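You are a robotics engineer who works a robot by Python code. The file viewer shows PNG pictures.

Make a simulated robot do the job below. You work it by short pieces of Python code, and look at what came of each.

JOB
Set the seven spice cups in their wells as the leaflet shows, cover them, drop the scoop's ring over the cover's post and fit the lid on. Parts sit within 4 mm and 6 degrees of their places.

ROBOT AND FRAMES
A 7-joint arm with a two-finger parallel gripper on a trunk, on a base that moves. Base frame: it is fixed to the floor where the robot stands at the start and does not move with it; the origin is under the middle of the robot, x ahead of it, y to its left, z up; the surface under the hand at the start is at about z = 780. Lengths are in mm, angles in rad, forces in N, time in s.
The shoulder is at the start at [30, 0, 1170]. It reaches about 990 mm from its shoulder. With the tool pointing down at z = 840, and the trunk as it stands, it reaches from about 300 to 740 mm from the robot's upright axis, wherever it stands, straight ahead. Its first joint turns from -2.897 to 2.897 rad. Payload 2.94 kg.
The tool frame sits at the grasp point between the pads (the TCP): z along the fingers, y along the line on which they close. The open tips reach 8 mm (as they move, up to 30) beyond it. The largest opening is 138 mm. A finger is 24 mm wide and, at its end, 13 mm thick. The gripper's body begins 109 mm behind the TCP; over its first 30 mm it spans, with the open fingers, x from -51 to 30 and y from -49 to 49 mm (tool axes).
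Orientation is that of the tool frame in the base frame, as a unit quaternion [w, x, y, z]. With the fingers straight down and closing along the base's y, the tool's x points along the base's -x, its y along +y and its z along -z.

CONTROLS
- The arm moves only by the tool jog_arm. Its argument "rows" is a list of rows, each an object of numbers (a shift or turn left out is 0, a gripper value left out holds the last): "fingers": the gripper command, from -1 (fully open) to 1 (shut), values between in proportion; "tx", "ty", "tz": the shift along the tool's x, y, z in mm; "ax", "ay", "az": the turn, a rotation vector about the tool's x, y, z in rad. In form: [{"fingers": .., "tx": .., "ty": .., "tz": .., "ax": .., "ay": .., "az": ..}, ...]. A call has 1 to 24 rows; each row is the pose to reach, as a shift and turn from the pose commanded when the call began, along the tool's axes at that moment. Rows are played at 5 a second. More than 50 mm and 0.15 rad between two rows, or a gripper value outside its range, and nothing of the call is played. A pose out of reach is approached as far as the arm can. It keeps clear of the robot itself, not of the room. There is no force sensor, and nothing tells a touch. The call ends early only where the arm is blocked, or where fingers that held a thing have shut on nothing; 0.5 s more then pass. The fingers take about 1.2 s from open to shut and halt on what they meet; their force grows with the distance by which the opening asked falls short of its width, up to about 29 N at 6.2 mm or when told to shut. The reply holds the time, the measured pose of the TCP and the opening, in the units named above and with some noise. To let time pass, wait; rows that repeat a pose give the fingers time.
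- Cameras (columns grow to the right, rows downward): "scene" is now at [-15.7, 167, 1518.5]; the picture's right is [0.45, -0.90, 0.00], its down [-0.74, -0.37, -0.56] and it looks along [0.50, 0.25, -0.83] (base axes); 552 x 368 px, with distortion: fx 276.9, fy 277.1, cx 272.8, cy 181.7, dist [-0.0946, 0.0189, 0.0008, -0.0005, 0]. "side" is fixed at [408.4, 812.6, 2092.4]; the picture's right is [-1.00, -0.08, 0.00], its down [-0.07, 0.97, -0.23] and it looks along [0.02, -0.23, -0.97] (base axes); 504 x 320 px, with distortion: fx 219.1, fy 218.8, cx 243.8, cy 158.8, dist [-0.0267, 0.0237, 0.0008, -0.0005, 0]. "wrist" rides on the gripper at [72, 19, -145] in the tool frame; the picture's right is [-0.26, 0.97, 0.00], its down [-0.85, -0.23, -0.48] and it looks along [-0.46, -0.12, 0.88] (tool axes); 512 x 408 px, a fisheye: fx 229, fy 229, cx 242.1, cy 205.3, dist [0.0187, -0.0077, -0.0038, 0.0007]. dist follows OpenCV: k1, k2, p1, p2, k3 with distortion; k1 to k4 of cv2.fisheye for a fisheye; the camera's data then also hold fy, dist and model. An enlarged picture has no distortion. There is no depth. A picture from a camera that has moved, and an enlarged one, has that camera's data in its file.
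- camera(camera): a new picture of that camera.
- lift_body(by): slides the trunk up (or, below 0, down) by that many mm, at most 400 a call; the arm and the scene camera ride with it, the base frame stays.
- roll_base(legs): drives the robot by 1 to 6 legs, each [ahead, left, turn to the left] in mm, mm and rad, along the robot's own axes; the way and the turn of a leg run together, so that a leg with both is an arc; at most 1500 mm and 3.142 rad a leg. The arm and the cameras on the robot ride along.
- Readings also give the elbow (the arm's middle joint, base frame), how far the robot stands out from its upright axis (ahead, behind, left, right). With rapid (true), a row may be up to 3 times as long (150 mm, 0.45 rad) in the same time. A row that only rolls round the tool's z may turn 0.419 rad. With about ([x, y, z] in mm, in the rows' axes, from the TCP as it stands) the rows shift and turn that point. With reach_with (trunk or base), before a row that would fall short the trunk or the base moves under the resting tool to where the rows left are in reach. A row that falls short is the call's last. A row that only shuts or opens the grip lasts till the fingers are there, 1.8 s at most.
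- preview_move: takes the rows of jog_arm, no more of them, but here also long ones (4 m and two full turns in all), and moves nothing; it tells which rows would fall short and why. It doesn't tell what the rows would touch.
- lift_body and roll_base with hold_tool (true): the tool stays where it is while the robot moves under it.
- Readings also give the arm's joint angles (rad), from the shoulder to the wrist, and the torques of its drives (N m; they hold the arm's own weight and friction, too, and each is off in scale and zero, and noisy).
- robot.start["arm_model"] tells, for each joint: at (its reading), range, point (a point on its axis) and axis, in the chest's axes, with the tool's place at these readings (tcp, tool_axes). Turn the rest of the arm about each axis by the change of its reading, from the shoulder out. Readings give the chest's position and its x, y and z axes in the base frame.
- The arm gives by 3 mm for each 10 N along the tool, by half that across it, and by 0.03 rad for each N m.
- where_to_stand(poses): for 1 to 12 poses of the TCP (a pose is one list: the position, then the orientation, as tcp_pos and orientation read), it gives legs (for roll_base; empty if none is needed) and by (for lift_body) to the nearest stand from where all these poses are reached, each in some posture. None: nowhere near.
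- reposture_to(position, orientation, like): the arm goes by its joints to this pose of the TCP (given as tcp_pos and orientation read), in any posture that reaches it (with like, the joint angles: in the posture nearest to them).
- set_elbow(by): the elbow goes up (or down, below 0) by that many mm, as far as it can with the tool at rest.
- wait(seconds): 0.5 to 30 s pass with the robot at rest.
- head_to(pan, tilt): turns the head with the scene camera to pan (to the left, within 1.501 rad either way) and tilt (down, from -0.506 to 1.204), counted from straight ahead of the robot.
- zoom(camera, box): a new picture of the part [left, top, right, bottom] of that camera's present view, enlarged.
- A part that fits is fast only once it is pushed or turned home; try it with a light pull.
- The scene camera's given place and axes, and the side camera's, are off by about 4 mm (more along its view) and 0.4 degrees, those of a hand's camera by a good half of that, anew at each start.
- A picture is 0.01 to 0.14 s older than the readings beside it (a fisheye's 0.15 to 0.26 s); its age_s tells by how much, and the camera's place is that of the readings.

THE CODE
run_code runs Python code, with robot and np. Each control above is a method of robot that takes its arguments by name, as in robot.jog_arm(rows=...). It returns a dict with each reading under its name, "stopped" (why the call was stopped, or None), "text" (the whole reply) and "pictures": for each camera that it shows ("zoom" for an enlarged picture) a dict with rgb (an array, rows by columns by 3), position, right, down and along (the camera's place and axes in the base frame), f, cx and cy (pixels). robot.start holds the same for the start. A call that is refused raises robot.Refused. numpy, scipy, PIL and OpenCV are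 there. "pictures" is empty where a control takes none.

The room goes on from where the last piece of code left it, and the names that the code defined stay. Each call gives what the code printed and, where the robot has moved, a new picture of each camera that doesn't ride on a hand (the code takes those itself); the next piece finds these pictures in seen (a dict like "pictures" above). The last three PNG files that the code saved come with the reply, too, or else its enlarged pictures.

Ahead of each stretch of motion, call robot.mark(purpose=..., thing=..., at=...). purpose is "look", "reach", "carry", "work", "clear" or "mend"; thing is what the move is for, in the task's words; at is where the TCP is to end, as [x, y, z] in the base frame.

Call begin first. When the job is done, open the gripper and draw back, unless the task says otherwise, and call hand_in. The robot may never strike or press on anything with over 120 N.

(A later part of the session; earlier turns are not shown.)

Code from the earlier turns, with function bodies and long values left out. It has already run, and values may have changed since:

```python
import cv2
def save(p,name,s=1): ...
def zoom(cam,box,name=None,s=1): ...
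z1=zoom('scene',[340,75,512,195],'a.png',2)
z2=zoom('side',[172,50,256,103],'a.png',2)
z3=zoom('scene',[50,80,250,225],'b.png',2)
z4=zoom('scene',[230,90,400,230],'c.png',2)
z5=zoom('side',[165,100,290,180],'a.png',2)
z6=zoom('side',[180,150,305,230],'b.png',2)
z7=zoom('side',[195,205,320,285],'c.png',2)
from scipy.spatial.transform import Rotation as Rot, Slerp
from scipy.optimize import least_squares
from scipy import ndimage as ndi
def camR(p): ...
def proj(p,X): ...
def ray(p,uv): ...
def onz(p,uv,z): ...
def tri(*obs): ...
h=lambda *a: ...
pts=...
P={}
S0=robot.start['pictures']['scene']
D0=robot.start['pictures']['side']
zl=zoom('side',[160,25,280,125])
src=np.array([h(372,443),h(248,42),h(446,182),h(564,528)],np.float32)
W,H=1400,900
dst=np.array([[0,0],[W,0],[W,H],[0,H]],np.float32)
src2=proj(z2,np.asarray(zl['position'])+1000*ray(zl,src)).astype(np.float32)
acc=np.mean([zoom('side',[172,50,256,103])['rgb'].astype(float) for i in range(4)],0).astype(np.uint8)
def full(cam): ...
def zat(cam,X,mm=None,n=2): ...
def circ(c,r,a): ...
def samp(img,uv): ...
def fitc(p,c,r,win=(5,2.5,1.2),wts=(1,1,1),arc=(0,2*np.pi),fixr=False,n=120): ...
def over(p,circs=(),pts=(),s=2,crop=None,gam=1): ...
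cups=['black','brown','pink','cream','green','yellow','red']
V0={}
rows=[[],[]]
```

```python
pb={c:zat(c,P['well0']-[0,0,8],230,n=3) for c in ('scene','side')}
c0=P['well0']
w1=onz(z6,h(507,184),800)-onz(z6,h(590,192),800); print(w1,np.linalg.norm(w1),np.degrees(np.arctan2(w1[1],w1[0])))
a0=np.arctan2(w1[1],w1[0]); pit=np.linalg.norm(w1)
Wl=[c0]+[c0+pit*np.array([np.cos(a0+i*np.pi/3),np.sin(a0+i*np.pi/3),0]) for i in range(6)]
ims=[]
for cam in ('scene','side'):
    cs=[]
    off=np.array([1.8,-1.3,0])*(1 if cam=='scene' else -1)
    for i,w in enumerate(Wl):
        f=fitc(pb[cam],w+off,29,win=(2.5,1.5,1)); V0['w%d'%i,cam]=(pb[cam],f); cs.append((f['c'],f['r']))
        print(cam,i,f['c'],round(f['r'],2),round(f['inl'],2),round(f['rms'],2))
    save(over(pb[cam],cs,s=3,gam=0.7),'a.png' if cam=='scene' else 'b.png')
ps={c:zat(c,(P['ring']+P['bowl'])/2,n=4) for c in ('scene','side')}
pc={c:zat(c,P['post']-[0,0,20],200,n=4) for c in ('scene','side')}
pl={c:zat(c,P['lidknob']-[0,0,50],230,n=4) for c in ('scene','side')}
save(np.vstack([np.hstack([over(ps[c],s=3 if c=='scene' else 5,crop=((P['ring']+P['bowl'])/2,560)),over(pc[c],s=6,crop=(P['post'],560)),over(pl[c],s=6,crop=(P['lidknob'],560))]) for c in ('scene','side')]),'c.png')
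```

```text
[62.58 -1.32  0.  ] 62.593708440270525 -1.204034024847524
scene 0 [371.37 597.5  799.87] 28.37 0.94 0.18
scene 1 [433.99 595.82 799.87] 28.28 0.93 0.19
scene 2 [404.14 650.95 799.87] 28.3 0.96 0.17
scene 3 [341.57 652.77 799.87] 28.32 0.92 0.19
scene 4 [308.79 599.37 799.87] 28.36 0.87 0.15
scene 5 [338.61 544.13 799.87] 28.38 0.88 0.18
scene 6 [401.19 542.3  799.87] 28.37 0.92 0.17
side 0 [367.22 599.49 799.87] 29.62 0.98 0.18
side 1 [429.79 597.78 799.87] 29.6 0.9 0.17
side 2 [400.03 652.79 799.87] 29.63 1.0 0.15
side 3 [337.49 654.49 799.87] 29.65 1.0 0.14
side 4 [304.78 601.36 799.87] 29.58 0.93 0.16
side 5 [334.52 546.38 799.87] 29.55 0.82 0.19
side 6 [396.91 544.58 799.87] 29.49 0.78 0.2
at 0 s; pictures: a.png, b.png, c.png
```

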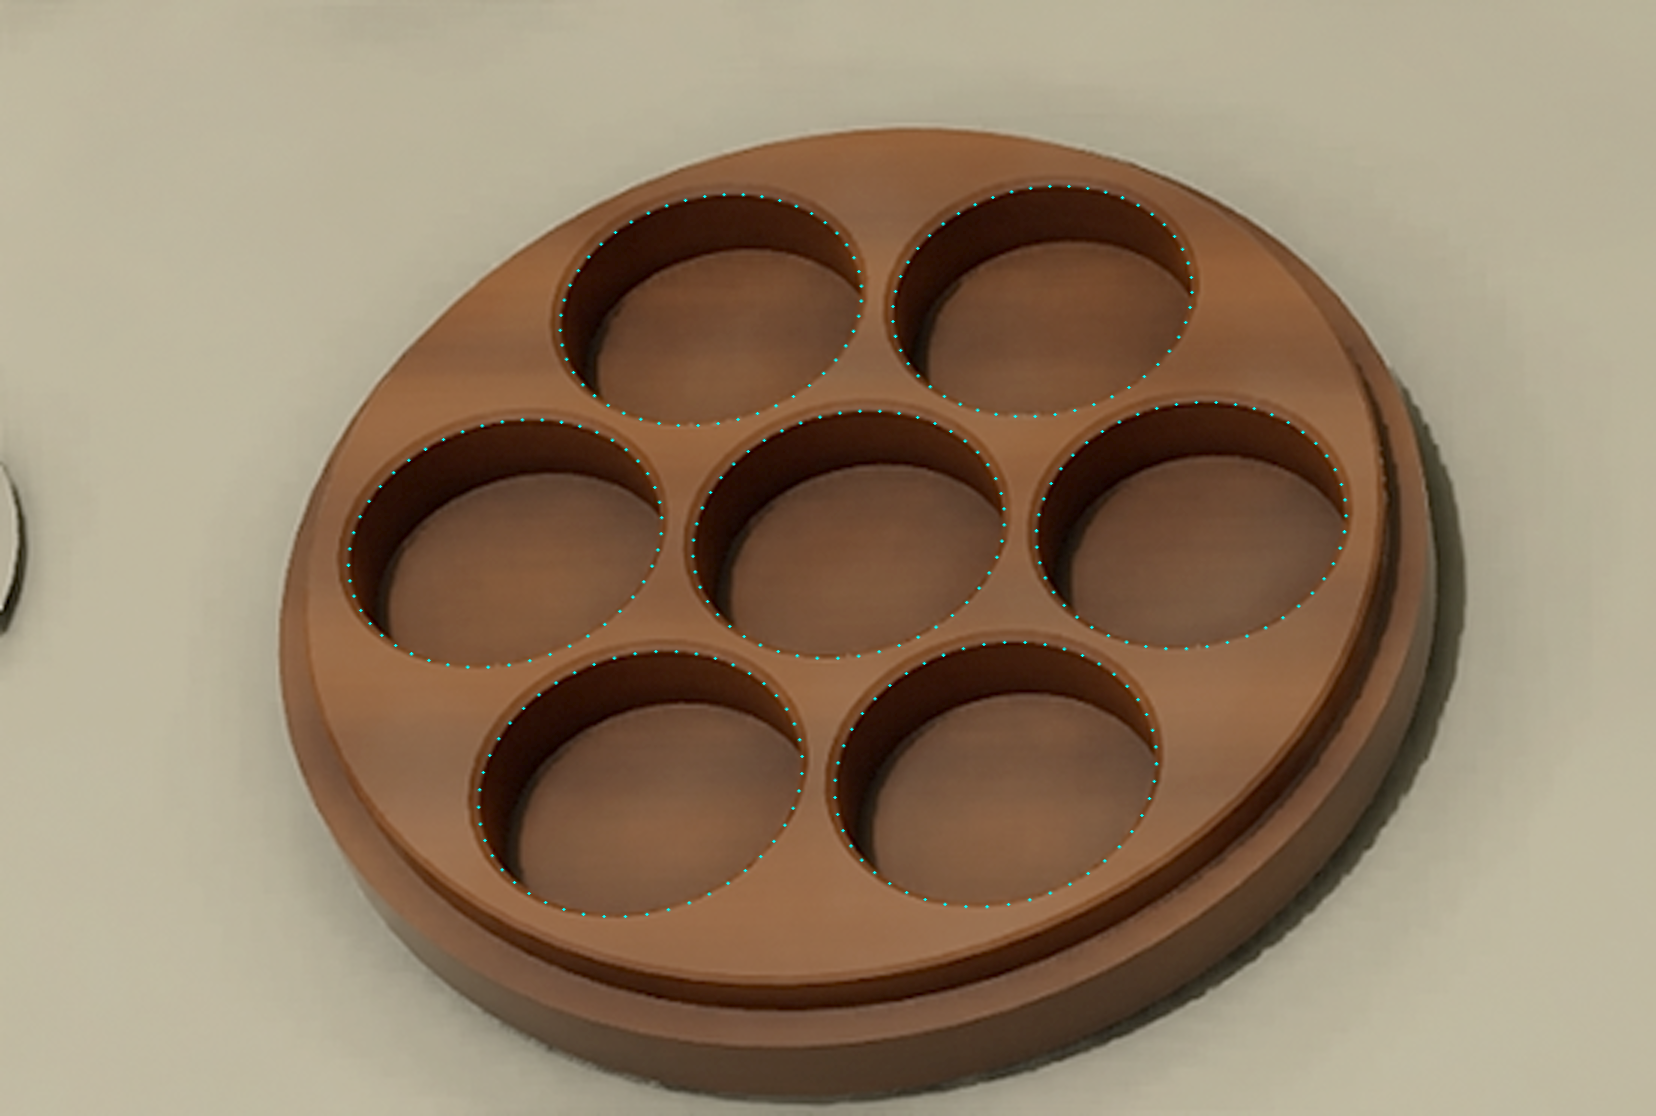

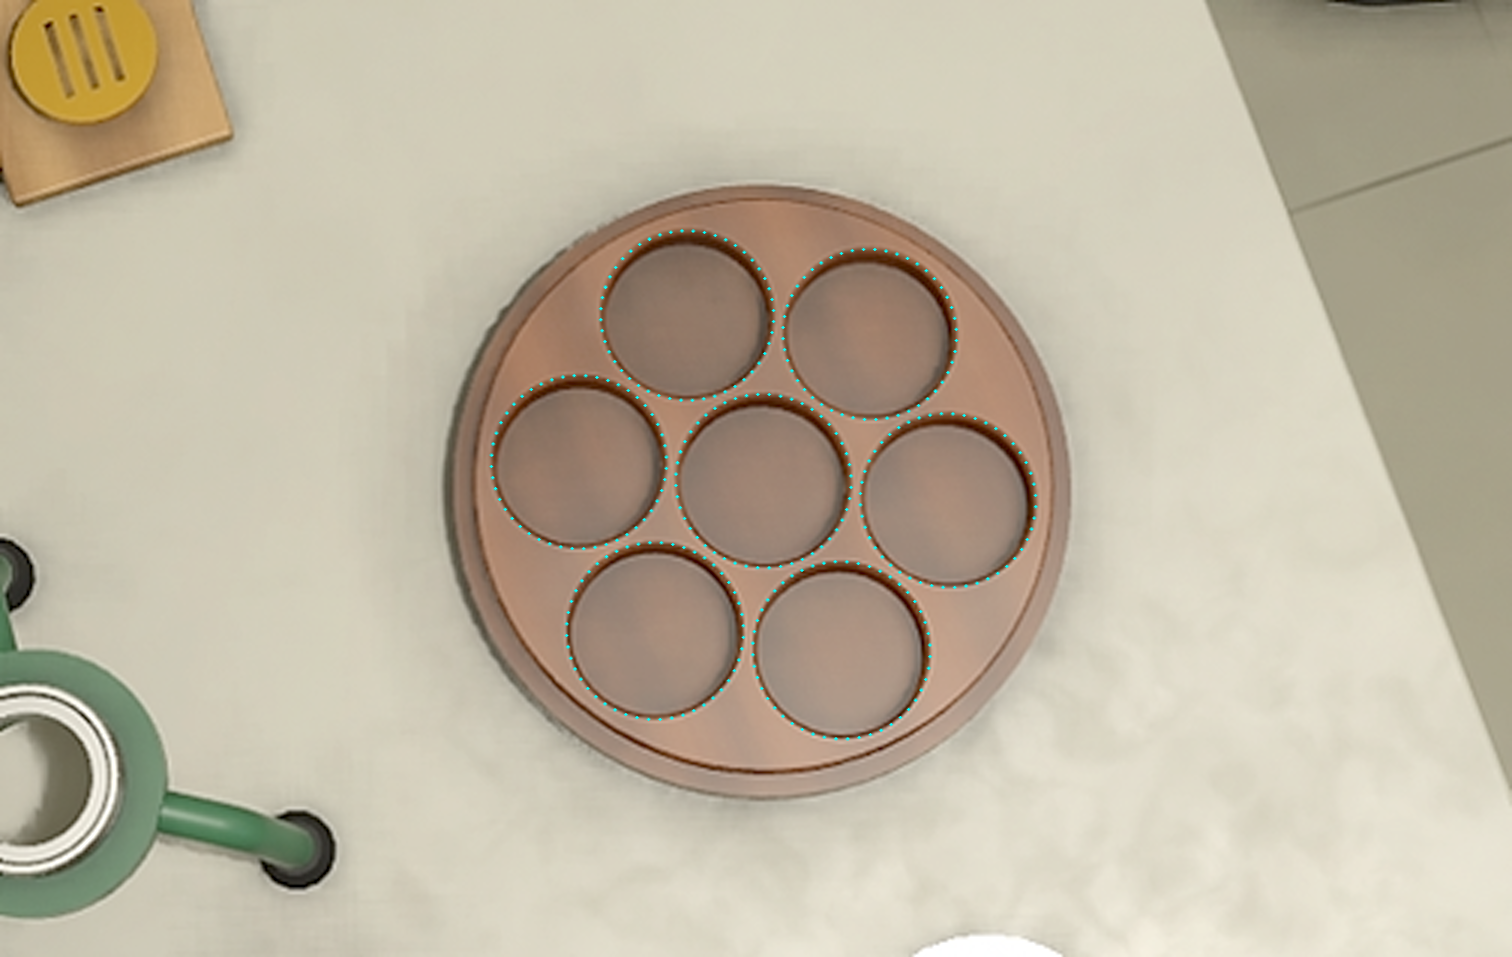

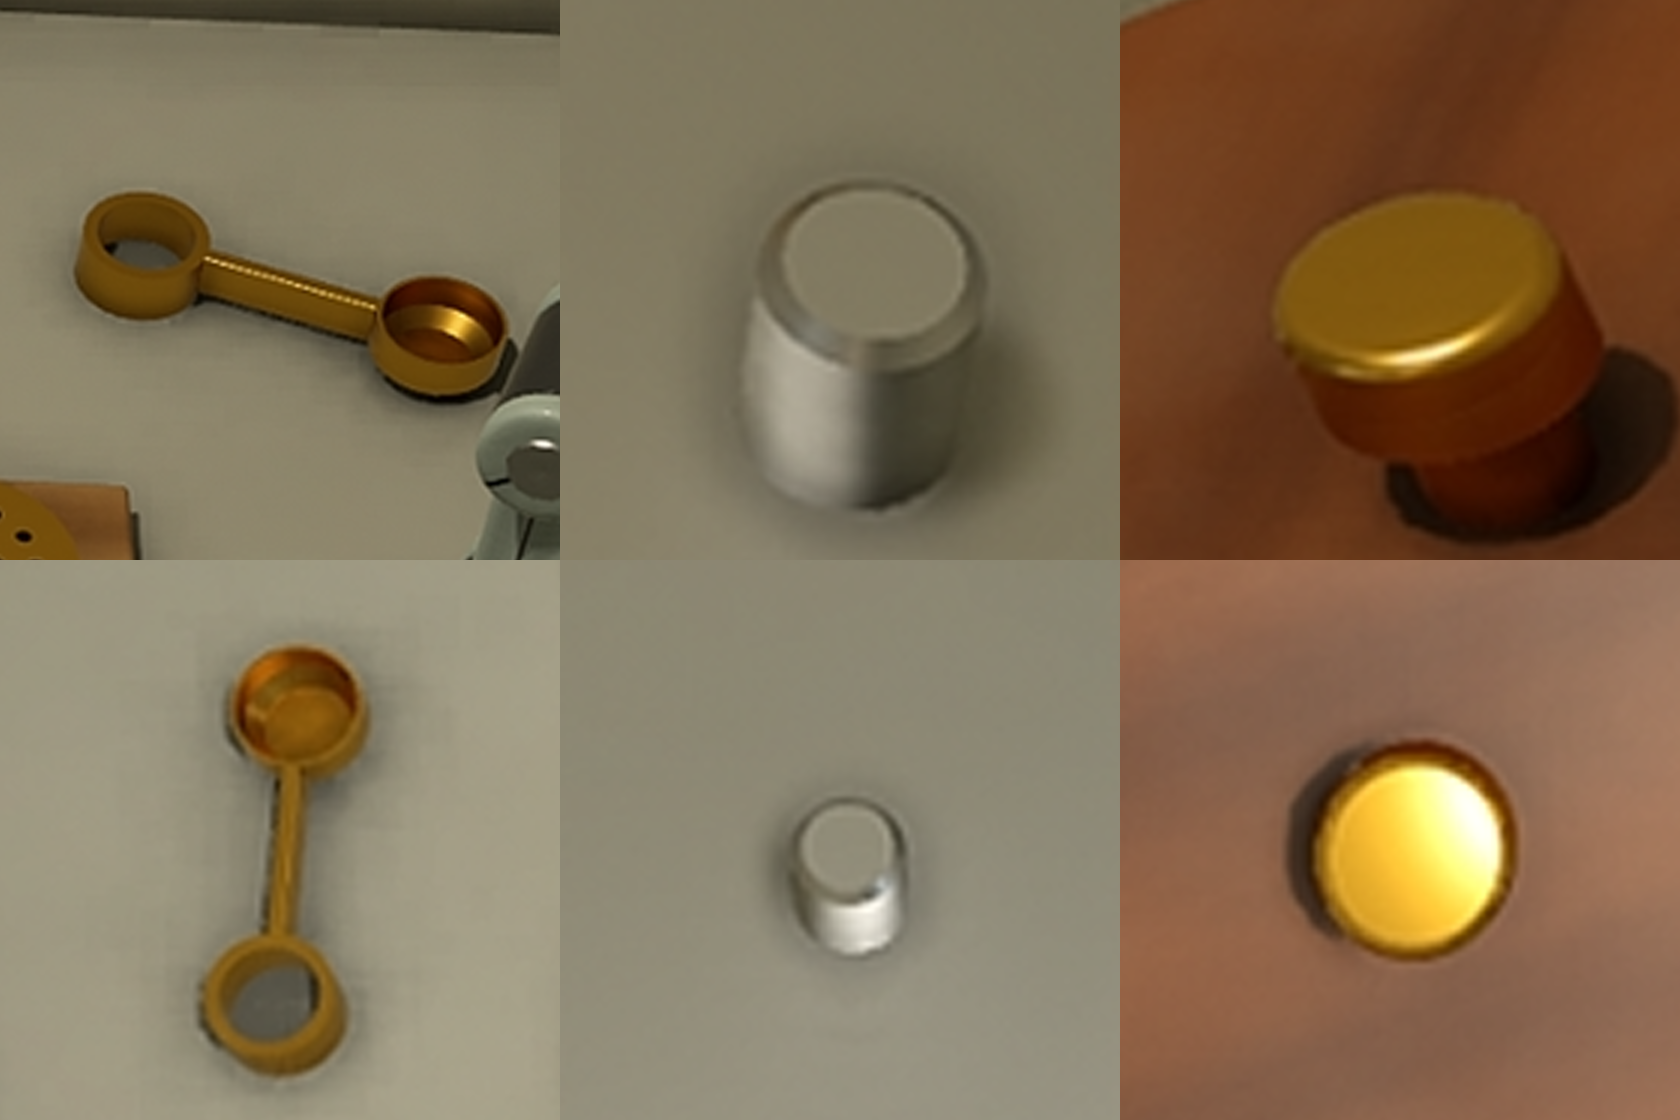

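```python
def profile(p,c,rs,zs,half='near',span=80,top=6):
    lab=cv2.cvtColor(p['rgb'].astype(np.float32)/255,cv2.COLOR_RGB2Lab); lab=cv2.GaussianBlur(lab,(0,0),0.7)
    g=np.sqrt((cv2.Sobel(lab,-1,1,0)**2+cv2.Sobel(lab,-1,0,1)**2).sum(-1))[...,None]**0.5
    d=np.asarray(p['position'])[:2]-np.asarray(c)[:2]; a0=np.arctan2(d[1],d[0])+(np.pi if half=='far' else 0)
    a=a0+np.radians(np.linspace(-span,span,81))
    E=np.array([samp(g,proj(p,circ([c[0],c[1],z],rs[:,None],a[None,:])))[...,0].mean(1) for z in zs])
    m=(E==ndi.maximum_filter(E,7)); idx=np.argwhere(m); idx=idx[np.argsort(-E[m])][:top]
    return [(round(float(zs[i]),1),round(float(rs[j]),1),round(float(E[i,j]),1)) for i,j in idx]
A=np.arange
p=pb['scene']; c=V0['w0','scene'][1]['c']
print('well far',profile(p,c,A(26,32,.1),A(778,805,.2),'far',60))
print('base near',profile(p,c,A(94,112,.1),A(770,805,.2),'near',85,8))
for k in ('yellow','pink','red'):
    p,f=V0[k,'scene']; print(k,profile(p,f['c'],A(24,30,.1),A(772,790,.2),'near',85,3),profile(p,f['c'],A(24,30,.1),A(812,818,.2),'far',110,3))
for nm,pp,c,r in (('cover',pc,P['post']-[0,0,22],92),('lid',pl,P['lidknob']-[0,0,27],104),('post',pc,P['post'],8),('knob',pl,P['lidknob'],14)):
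    o=[]
    for cam in ('scene','side'):
        off=np.array([1.8,-1.3,0])*(1 if cam=='scene' else -1)
        f=fitc(pp[cam],c+off,r,win=(5,2.5,1) if r>50 else (1.5,1,.6)); V0[nm,cam]=(pp[cam],f); o.append((pp[cam],proj(pp[cam],f['c'])))
        print(nm,cam,f['c'],round(f['r'],2),round(f['inl'],2),round(f['rms'],2))
    print(tri(*o))
c=V0['post','scene'][1]['c']
print('cover near',profile(pc['scene'],c,A(85,100,.1),A(772,795,.2),'near',85),profile(pc['scene'],c,A(85,100,.1),A(772,795,.2),'far',85,2))
print('post',profile(pc['scene'],c,A(6,13,.1),A(778,810,.2),'near',88))
c=V0['knob','scene'][1]['c']
print('lid near',profile(pl['scene'],c,A(98,112,.1),A(772,855,.2),'near',85))
print('knob near',profile(pl['scene'],c,A(8,19,.1),A(835,875,.2),'near',85))
save(np.vstack([np.hstack([over(pp[cam],[(V0[n,cam][1]['c'],V0[n,cam][1]['r']) for n in ns])[:638] for cam in ('scene','side')]) for pp,ns in ((pc,('cover','post')),(pl,('lid','knob')))]),'a.png')
T0=np.array(robot.start['tcp_pos'])
pg={c:zat(c,T0+[0,0,30],260) for c in ('scene','side')}
tips=[T0+[sx*12,sy*69,-8] for sx in (1,-1) for sy in (1,-1)]
save(np.hstack([over(pg[c],pts=tips)[:638] for c in pg]),'b.png')
save(over(w if isinstance(w,dict) else full('wrist'),pts=tips,circs=[(P['brown'],25.6),(P['post'],8)]+[(x,28.3) for x in Wl],s=3),'c.png')
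```

```text
well far [(800.2, 28.2, 9.2), (784.8, 27.2, 6.4), (801.6, 29.8, 5.2), (804.2, 31.9, 3.5), (780.8, 27.0, 3.5), (784.2, 31.9, 2.7)]
base near [(800.6, 97.8, 7.8), (792.2, 105.3, 6.7), (791.8, 97.9, 6.5), (771.0, 104.7, 6.5), (796.0, 100.6, 5.8), (802.2, 104.5, 5.6), (778.4, 111.2, 5.5), (777.6, 96.2, 4.9)]
yellow [(772.6, 28.2, 8.7), (773.2, 26.7, 8.0), (776.6, 29.6, 7.2)] [(814.6, 25.8, 10.8)]
pink [(774.2, 27.4, 6.3), (772.0, 27.2, 6.1), (774.2, 29.8, 6.0)] [(814.2, 25.8, 10.8), (817.8, 29.1, 3.1)]
red [(774.8, 27.0, 8.0), (775.6, 29.9, 8.0), (772.0, 26.8, 7.8)] [(815.6, 25.7, 12.0)]
cover scene [474.73 297.25 784.23] 93.29 0.76 0.18
cover side [471.1  301.47 784.23] 93.61 0.72 0.24
(array([472.92, 299.09, 783.58]), [2.6, 2.6])
lid scene [472.26 965.15 844.17] 104.63 0.74 0.19
lid side [469.7  971.84 844.17] 103.07 0.62 0.22
(array([472.31, 970.76, 840.9 ]), [2.9, 2.9])
post scene [475.9  297.68 806.23] 7.99 1.0 0.07
post side [471.54 301.14 806.23] 7.89 0.96 0.21
(array([473.26, 299.26, 806.83]), [2.6, 2.6])
knob scene [473.8  967.63 871.17] 14.2 0.78 0.25
knob side [471.26 970.76 871.17] 13.28 0.77 0.19
(array([472.94, 969.91, 870.29]), [1.9, 1.9])
cover near [(782.4, 93.5, 7.1), (772.0, 94.4, 6.1), (778.4, 98.0, 6.0), (781.6, 94.6, 5.5), (792.4, 98.9, 4.9), (781.6, 97.9, 4.5)] [(781.4, 94.4, 4.4), (779.0, 95.9, 4.3)]
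post [(803.8, 9.8, 6.0), (806.6, 8.2, 5.7), (797.4, 6.0, 5.4), (778.6, 8.0, 5.1), (781.0, 7.1, 4.6), (796.8, 10.1, 3.8)]
lid near [(773.6, 104.9, 9.6), (842.2, 105.0, 7.5), (845.0, 101.9, 4.3), (848.2, 105.1, 4.2), (852.6, 110.6, 3.4), (774.2, 109.3, 3.3)]
knob near [(866.0, 8.0, 8.7), (869.8, 14.4, 8.4), (868.4, 8.0, 7.1), (873.2, 14.7, 6.8), (843.6, 11.0, 6.6), (858.8, 15.0, 6.6)]
at 0 s; pictures: c.png
```

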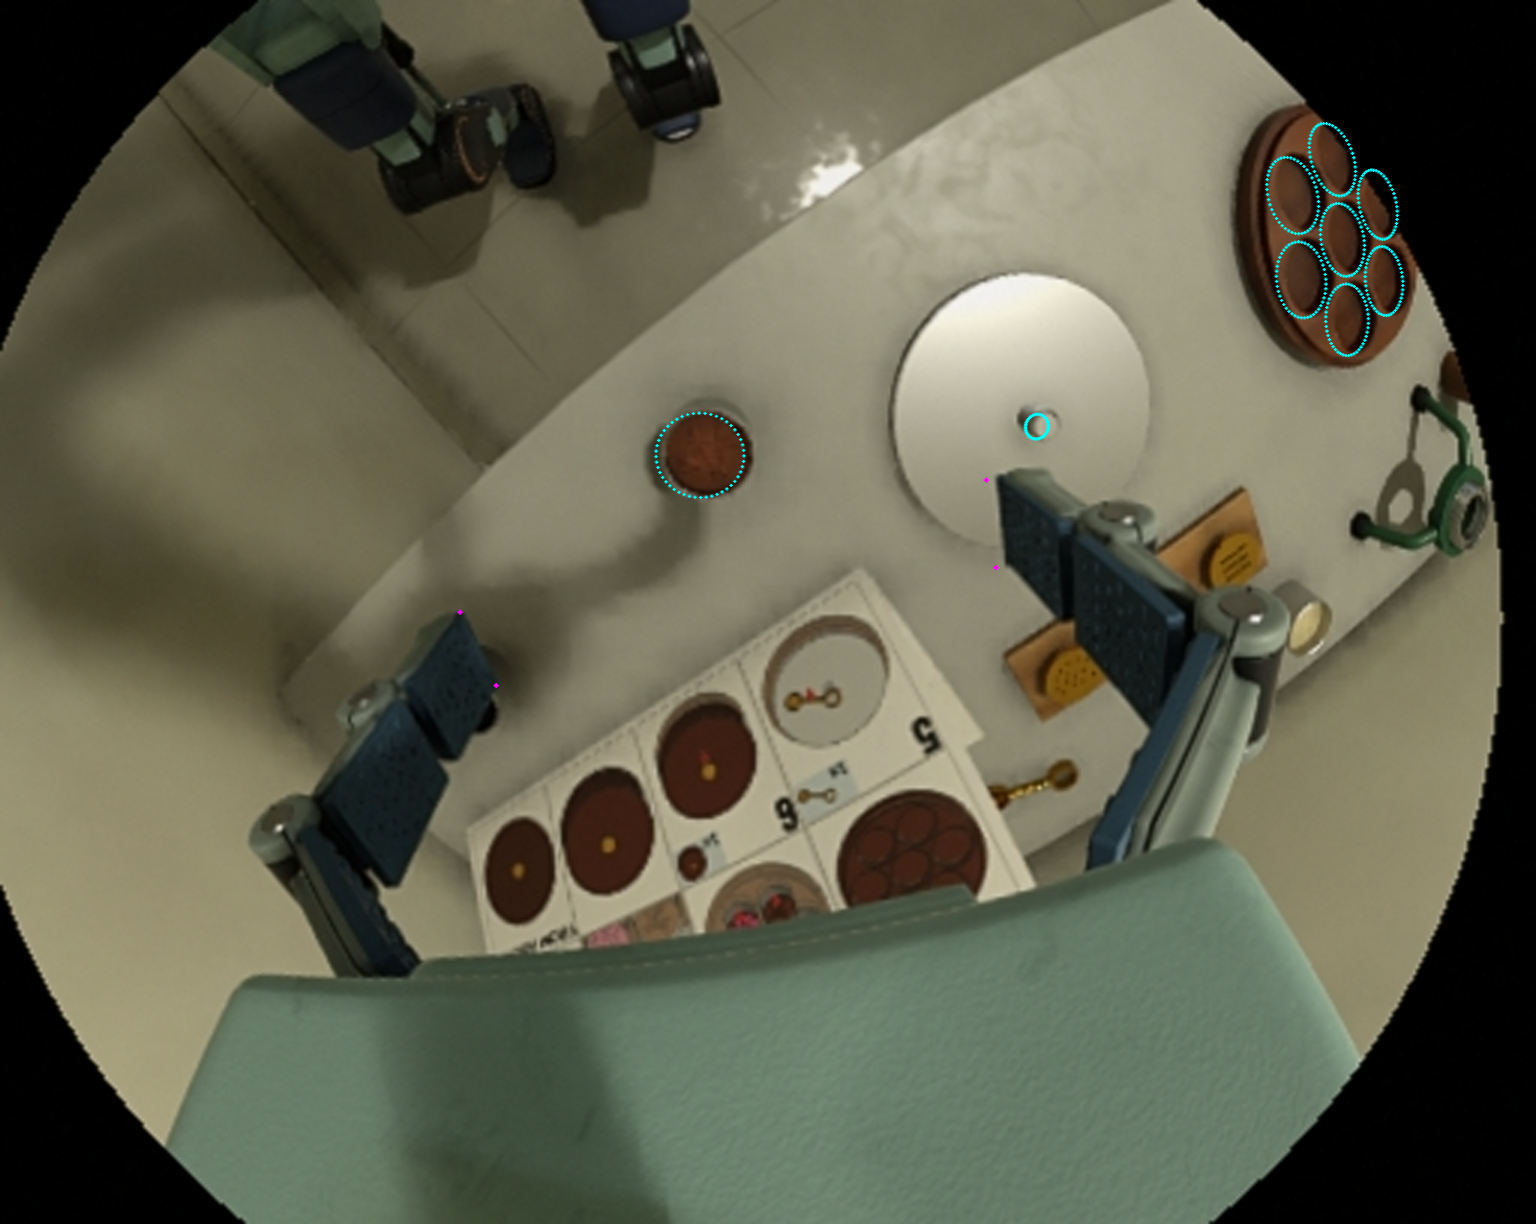

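View /workdir/runs/start0/a.png

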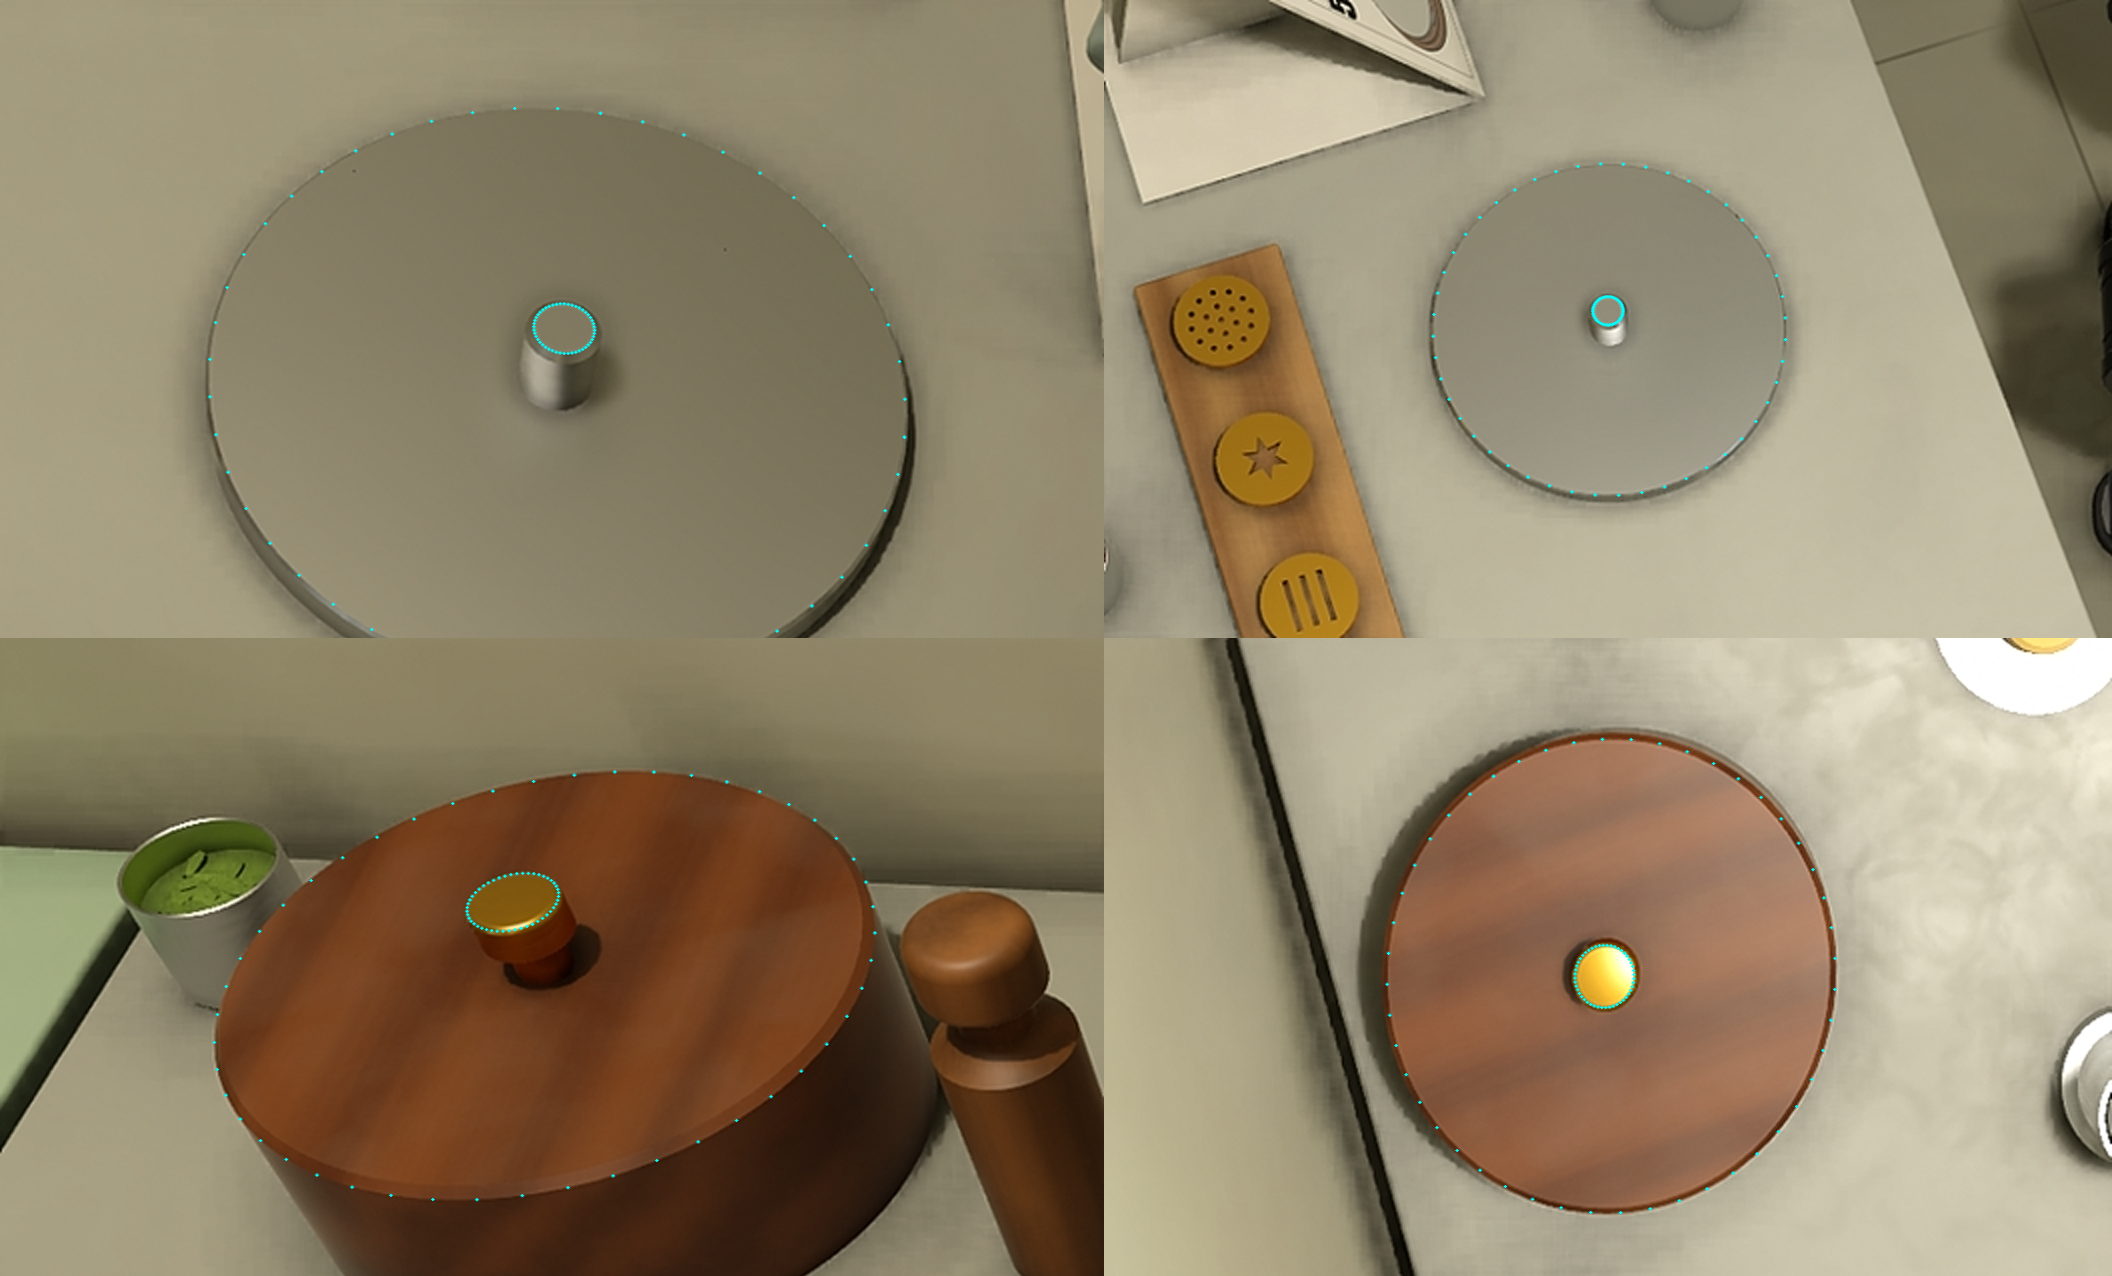

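View /workdir/runs/start0/b.png

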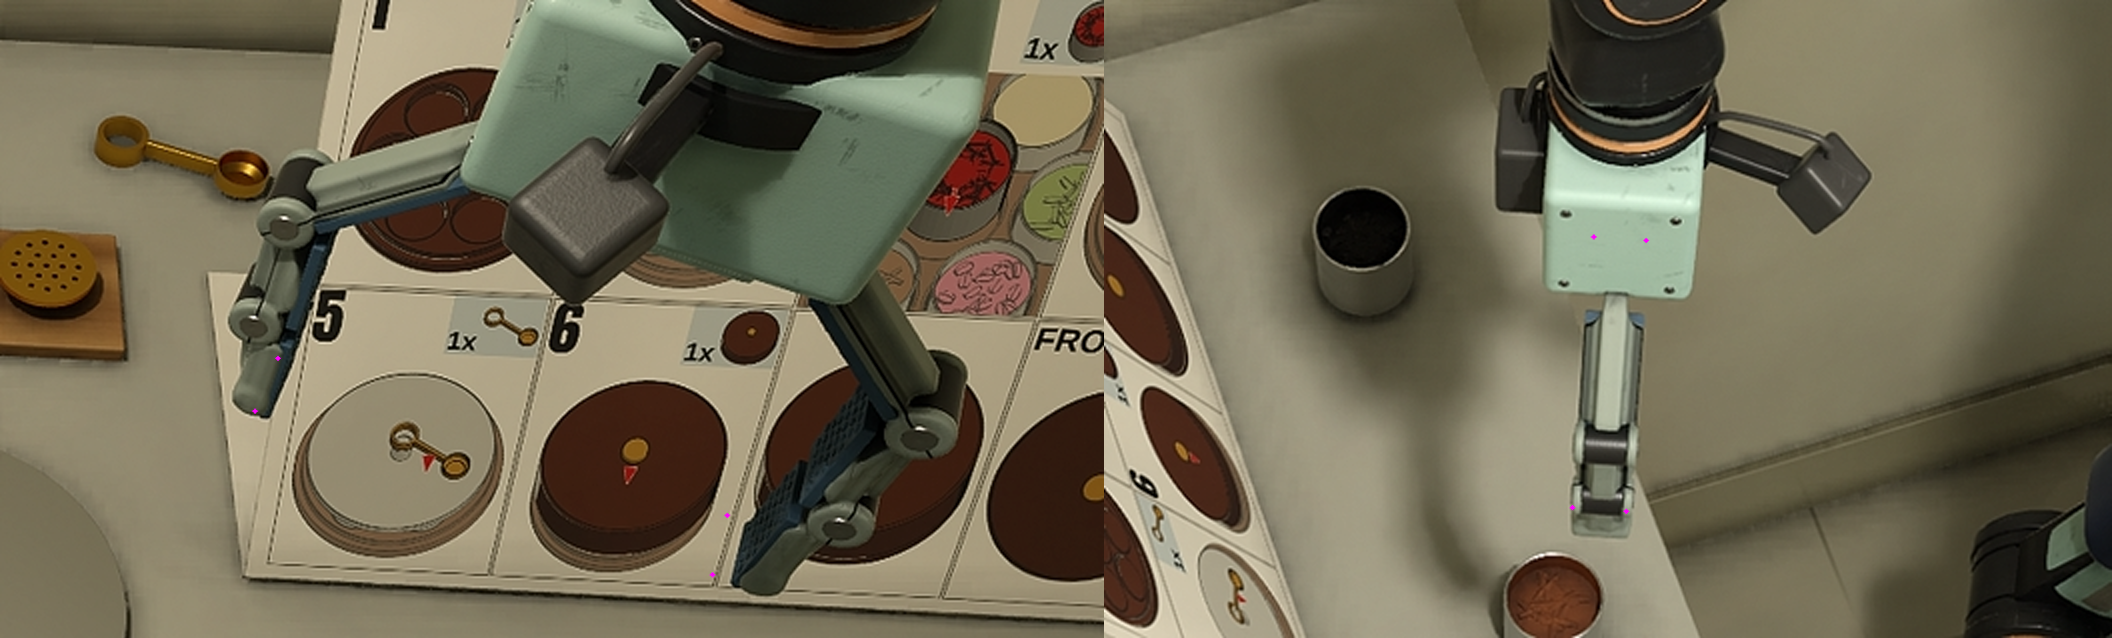

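```python
R0=np.diag([-1.,1,-1])
def Rt(psi,tilt=0): return Rot.from_euler('ZY',[psi,-tilt],degrees=True).as_matrix()@R0
W0=robot.start['pictures']['wrist']
def orth(M):
    u,s,v=np.linalg.svd(M); return u@v
RM=orth(camR(W0)@R0)      # rows: camera axes in tool frame
PM=np.array([72.0,19.45,-145.0])
def toolof(p):
    R=orth(camR(p)).T@RM
    return np.asarray(p['position'])-R@PM,R
def tool(): return toolof(full('wrist'))
def q2R(q): return Rot.from_quat([q[1],q[2],q[3],q[0]]).as_matrix()
def R2q(R): q=Rot.from_matrix(R).as_quat(); return [q[3],q[0],q[1],q[2]]
CMD=dict(p=tool()[0],R=R0.copy(),w=138.)
fcmd=lambda w: float(np.clip(1-2*w/138.,-1,1))
def seg(p0,Ra,wps,Rb=None,rad=60,rot=(0,0),w=None,wat=0,vmax=235,acc=450,dec=300,wmax=0.7):
    pts=[np.array(p0,float)]+[np.array(x,float) for x in wps]; D=[pts[0]]
    for i in range(1,len(pts)-1):
        a,b,c=pts[i-1:i+2]; la=np.linalg.norm(b-a); lc=np.linalg.norm(c-b)
        rr=rad[i-1] if isinstance(rad,list) else (rad,rad)
        s=b+(a-b)/la*min(rr[0],la*(1 if i==1 else .5)); e=b+(c-b)/lc*min(rr[1],lc*(1 if i==len(pts)-2 else .5))
        D+=[(1-t)**2*s+2*t*(1-t)*b+t*t*e for t in np.linspace(0,1,60)]
    D=np.array(D+[pts[-1]]); sd=np.r_[0,np.cumsum(np.linalg.norm(np.diff(D,axis=0),axis=1)+1e-9)]; L=sd[-1]
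    N=600; s=np.linspace(0,L,N); ds=s[1]; X=np.stack([np.interp(s,sd,D[:,k]) for k in range(3)],1)
    Rb=Ra if Rb is None else Rb; rv=Rot.from_matrix(Rb@Ra.T).as_rotvec()
    u=np.clip((s-rot[0])/max(L-rot[0]-rot[1],1e-6),0,1); u=0.5*u+0.5*u*u*(3-2*u)
    v=np.minimum(vmax,wmax/np.maximum(np.gradient(u,ds)*np.linalg.norm(rv),1e-9))
    if len(pts)>2:
        kap=ndi.gaussian_filter1d(np.linalg.norm(np.gradient(np.gradient(X,ds,axis=0),ds,axis=0),axis=1),4); v=np.minimum(v,np.sqrt(700/np.maximum(kap,1e-9)))
    v[0]=v[-1]=0
    for i in range(1,N): v[i]=min(v[i],np.sqrt(v[i-1]**2+2*acc*ds))
    for i in range(N-2,-1,-1): v[i]=min(v[i],np.sqrt(v[i+1]**2+2*dec*ds))
    t=np.r_[0,np.cumsum(2*ds/(v[1:]+v[:-1]))]; n=int(np.ceil(t[-1]*5)); out=[]
    for k in range(1,n+1):
        sk=np.interp(t[-1]*k/n,t,s)
        out.append((np.array([np.interp(sk,s,X[:,j]) for j in range(3)]),Rot.from_rotvec(rv*np.interp(sk,s,u)).as_matrix()@Ra,w if (w is not None and sk>=wat) else None))
    return out
def mkrows(path):
    rows=[]
    for p,R,w in path:
        t=CMD['R'].T@(p-CMD['p']); a=Rot.from_matrix(CMD['R'].T@R).as_rotvec()
        d=dict(tx=float(t[0]),ty=float(t[1]),tz=float(t[2]),ax=float(a[0]),ay=float(a[1]),az=float(a[2]))
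        if w is not None: d['fingers']=fcmd(w)
        rows.append(d)
    return rows
LOG=[]
def report(r):
    p,R=tool(); LOG.append((r['time_s'],np.array(r['tcp_pos']),q2R(r['orientation']),p,R,CMD['p'].copy(),CMD['R'].copy(),r))
    print('t',r['time_s'],'stop',r['stopped'],'tcp',np.array(r['tcp_pos']),'cam-tcp',p,'err',p-CMD['p'],'rot err deg',np.degrees(Rot.from_matrix(R@CMD['R'].T).as_rotvec()),'w',r['gripper_width'])
    print('   q',np.array(r['joint angles']),'tq',np.array(r['joint torques']),'chest',r['chest position'])
def play(path):
    while path:
        part,path=path[:24],path[24:]
        r=robot.jog_arm(rows=mkrows(part)); CMD['p'],CMD['R']=part[-1][0].copy(),part[-1][1].copy()
        report(r)
        if r['stopped']: print(r['text']); raise RuntimeError('stopped')
    return r
def here(wps,Rb=None,**k): return seg(CMD['p'],CMD['R'],wps,Rb,**k)
ims=[]
for k,c,r in (('brown',P['brown'],25.6),('post',P['post'],8),('cream',P['cream'],25.6),('w0',P['well0'],28.3)):
    p=zat('wrist',c,80 if k!='w0' else 210); print({a:b for a,b in p.items() if a!='rgb'},p['rgb'].shape)
    V0[k,'wrist']=(p,None); ims.append(over(p,[(c,r)],s=1))
save(np.vstack([np.hstack(ims[:2]),np.hstack(ims[2:])]),'a.png',1.5)
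path=here([[441,92.5,865]],w=80)
print(len(path),robot.preview_move(rows=mkrows(path))['text'])
```

```text
{'position': array([ 344.8,  134.9, 1205.1]), 'right': array([0.26, 0.97, 0.  ]), 'down': array([ 0.85, -0.23,  0.48]), 'along': array([ 0.46, -0.12, -0.88]), 'f': 1297.9, 'cx': 314.8, 'cy': 574.8, 'age_s': 0.21, 'cam': 'wrist'} (512, 512, 3)
{'position': array([ 344.8,  134.9, 1205.1]), 'right': array([0.26, 0.97, 0.  ]), 'down': array([ 0.85, -0.23,  0.48]), 'along': array([ 0.46, -0.12, -0.88]), 'f': 980.8, 'cx': -263.6, 'cy': 579.1, 'age_s': 0.21, 'cam': 'wrist'} (512, 512, 3)
{'position': array([ 344.8,  134.9, 1205.1]), 'right': array([0.26, 0.97, 0.  ]), 'down': array([ 0.85, -0.23,  0.48]), 'along': array([ 0.46, -0.12, -0.88]), 'f': 582.3, 'cx': -439.5, 'cy': 236.3, 'age_s': 0.21, 'cam': 'wrist'} (512, 512, 3)
{'position': array([ 344.8,  134.9, 1205.1]), 'right': array([0.26, 0.97, 0.  ]), 'down': array([ 0.85, -0.23,  0.48]), 'along': array([ 0.46, -0.12, -0.88]), 'f': 299.3, 'cx': -129.8, 'cy': 641.5, 'age_s': 0.21, 'cam': 'wrist'} (512, 512, 3)
8 every row is in reach
at 0 s; pictures: scene, side, a.png
```

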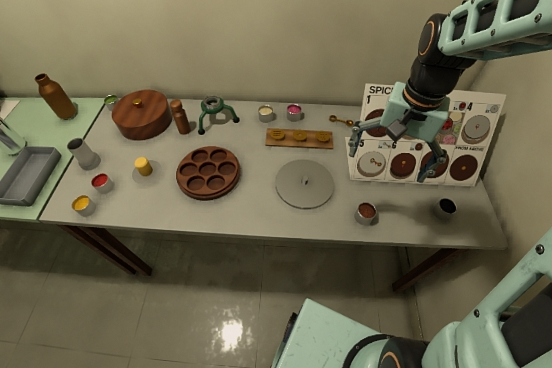

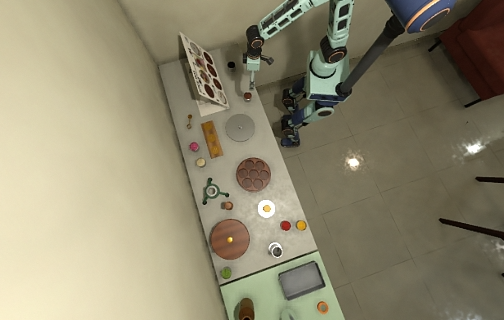

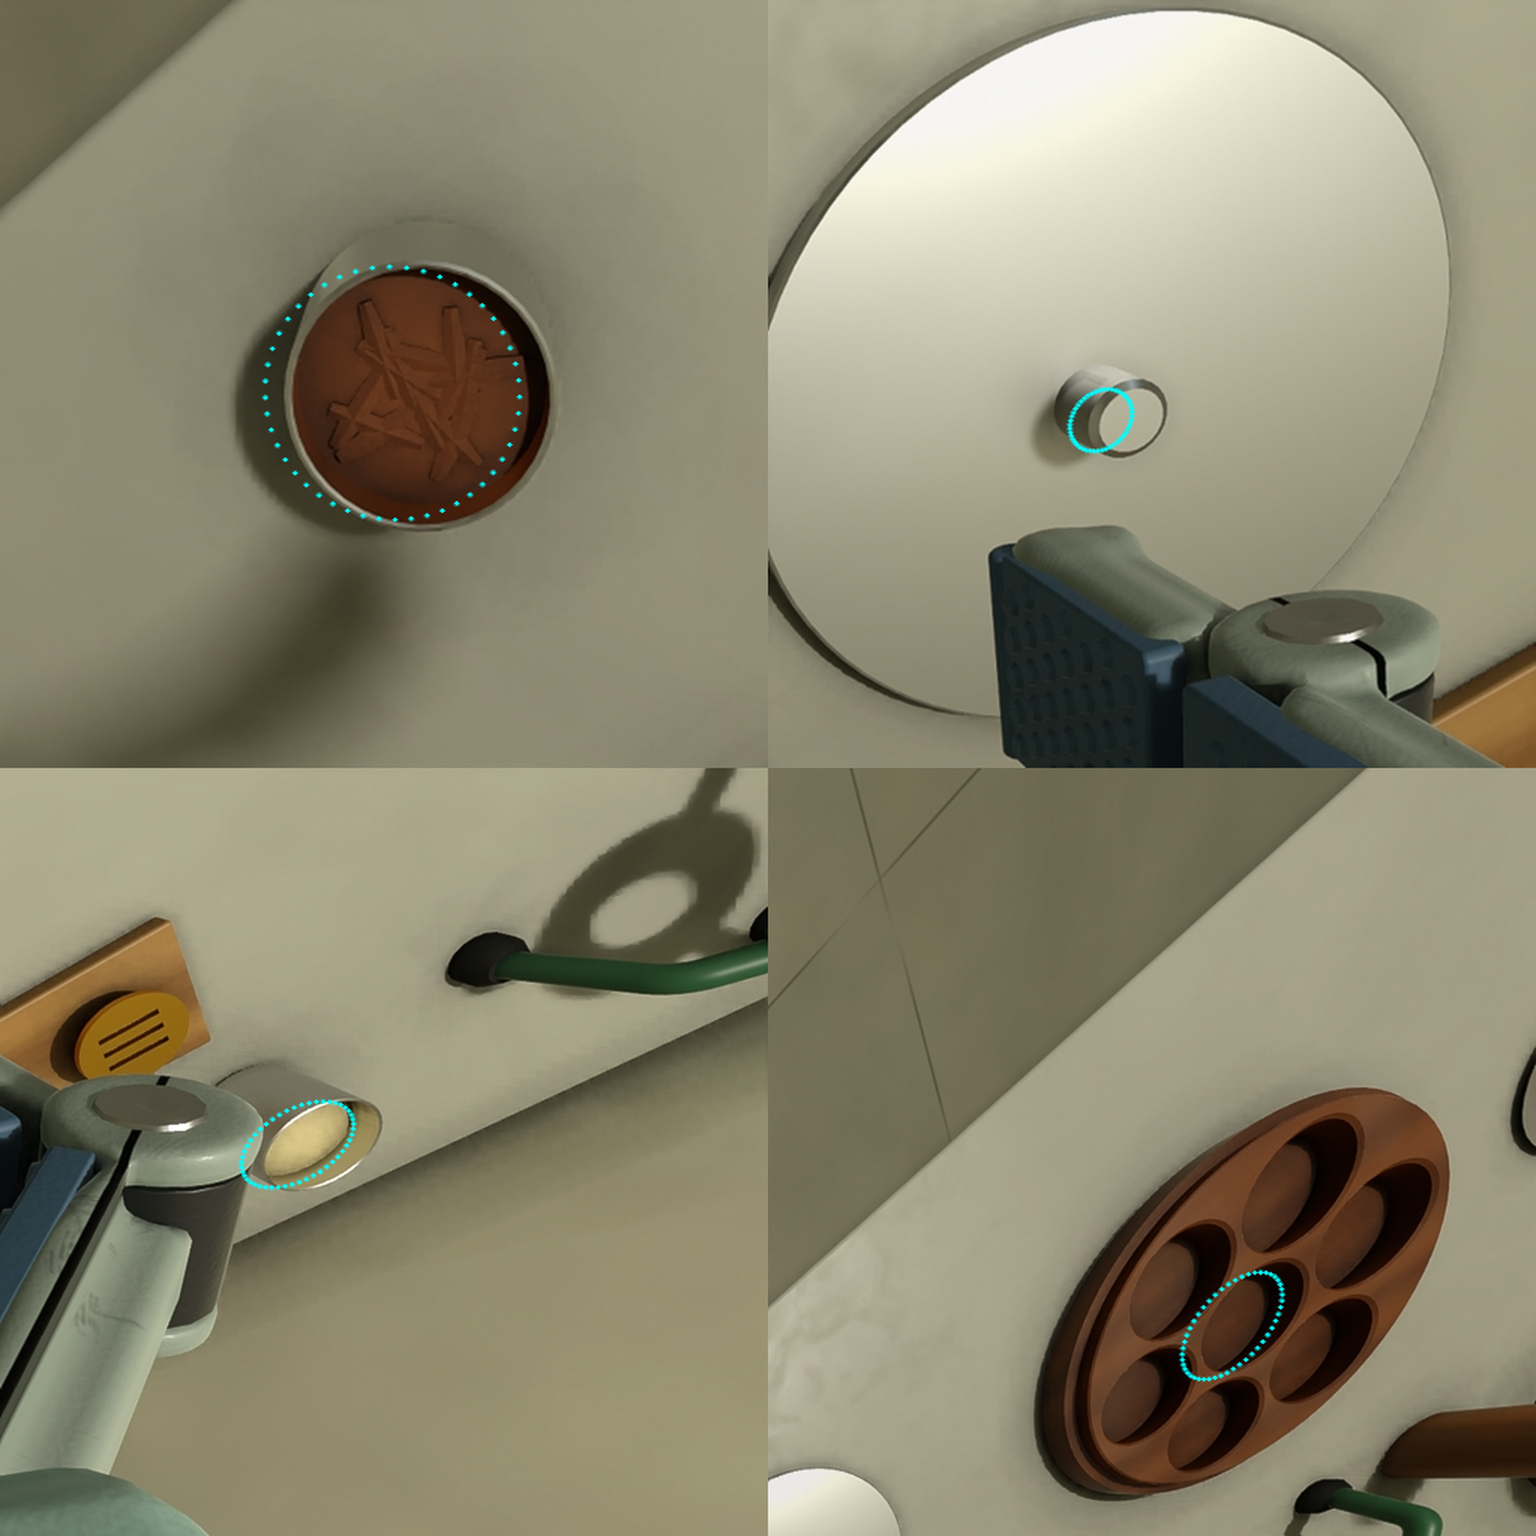

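```python
WO={k:zat('wrist',CMD['p']+[0,sy*69,0],50) for k,sy in (('L',1),('R',-1))}
robot.mark(purpose='reach',thing='brown spice cup',at=[440,96,828])
r=play(here([[440,96,866]],w=80))
Tp,TR=tool()
H1={c:zat(c,[440,96,835],150) for c in ('scene','side','wrist')}
H1['wf']=full('wrist')
tips=[Tp+TR@[sx*12,sy*40,28] for sx in (1,-1) for sy in (1,-1)]
save(over(H1['scene'],pts=tips,s=3),'a.png')
save(over(H1['wrist'],[(np.array([440,96,819]),25.6)],pts=tips,s=2),'b.png')
zl=zoom('scene',[350,78,510,190],'c.png',3)
```

```text
t 2.1 stop None tcp [440.5  95.1 864.9] cam-tcp [440.91  94.79 866.13] err [ 0.91 -1.21  0.13] rot err deg [-0.07 -0.08  0.01] w 79.8
   q [-0.22  0.64  0.01  2.06 -0.01  0.44  0.24] tq [ -0.45 -16.19   0.49  -5.82  -0.24   0.02  -0.21] chest [0.4, 0.3, 1170.5]
at 2 s; pictures: scene, side, a.png, b.png, c.png
```

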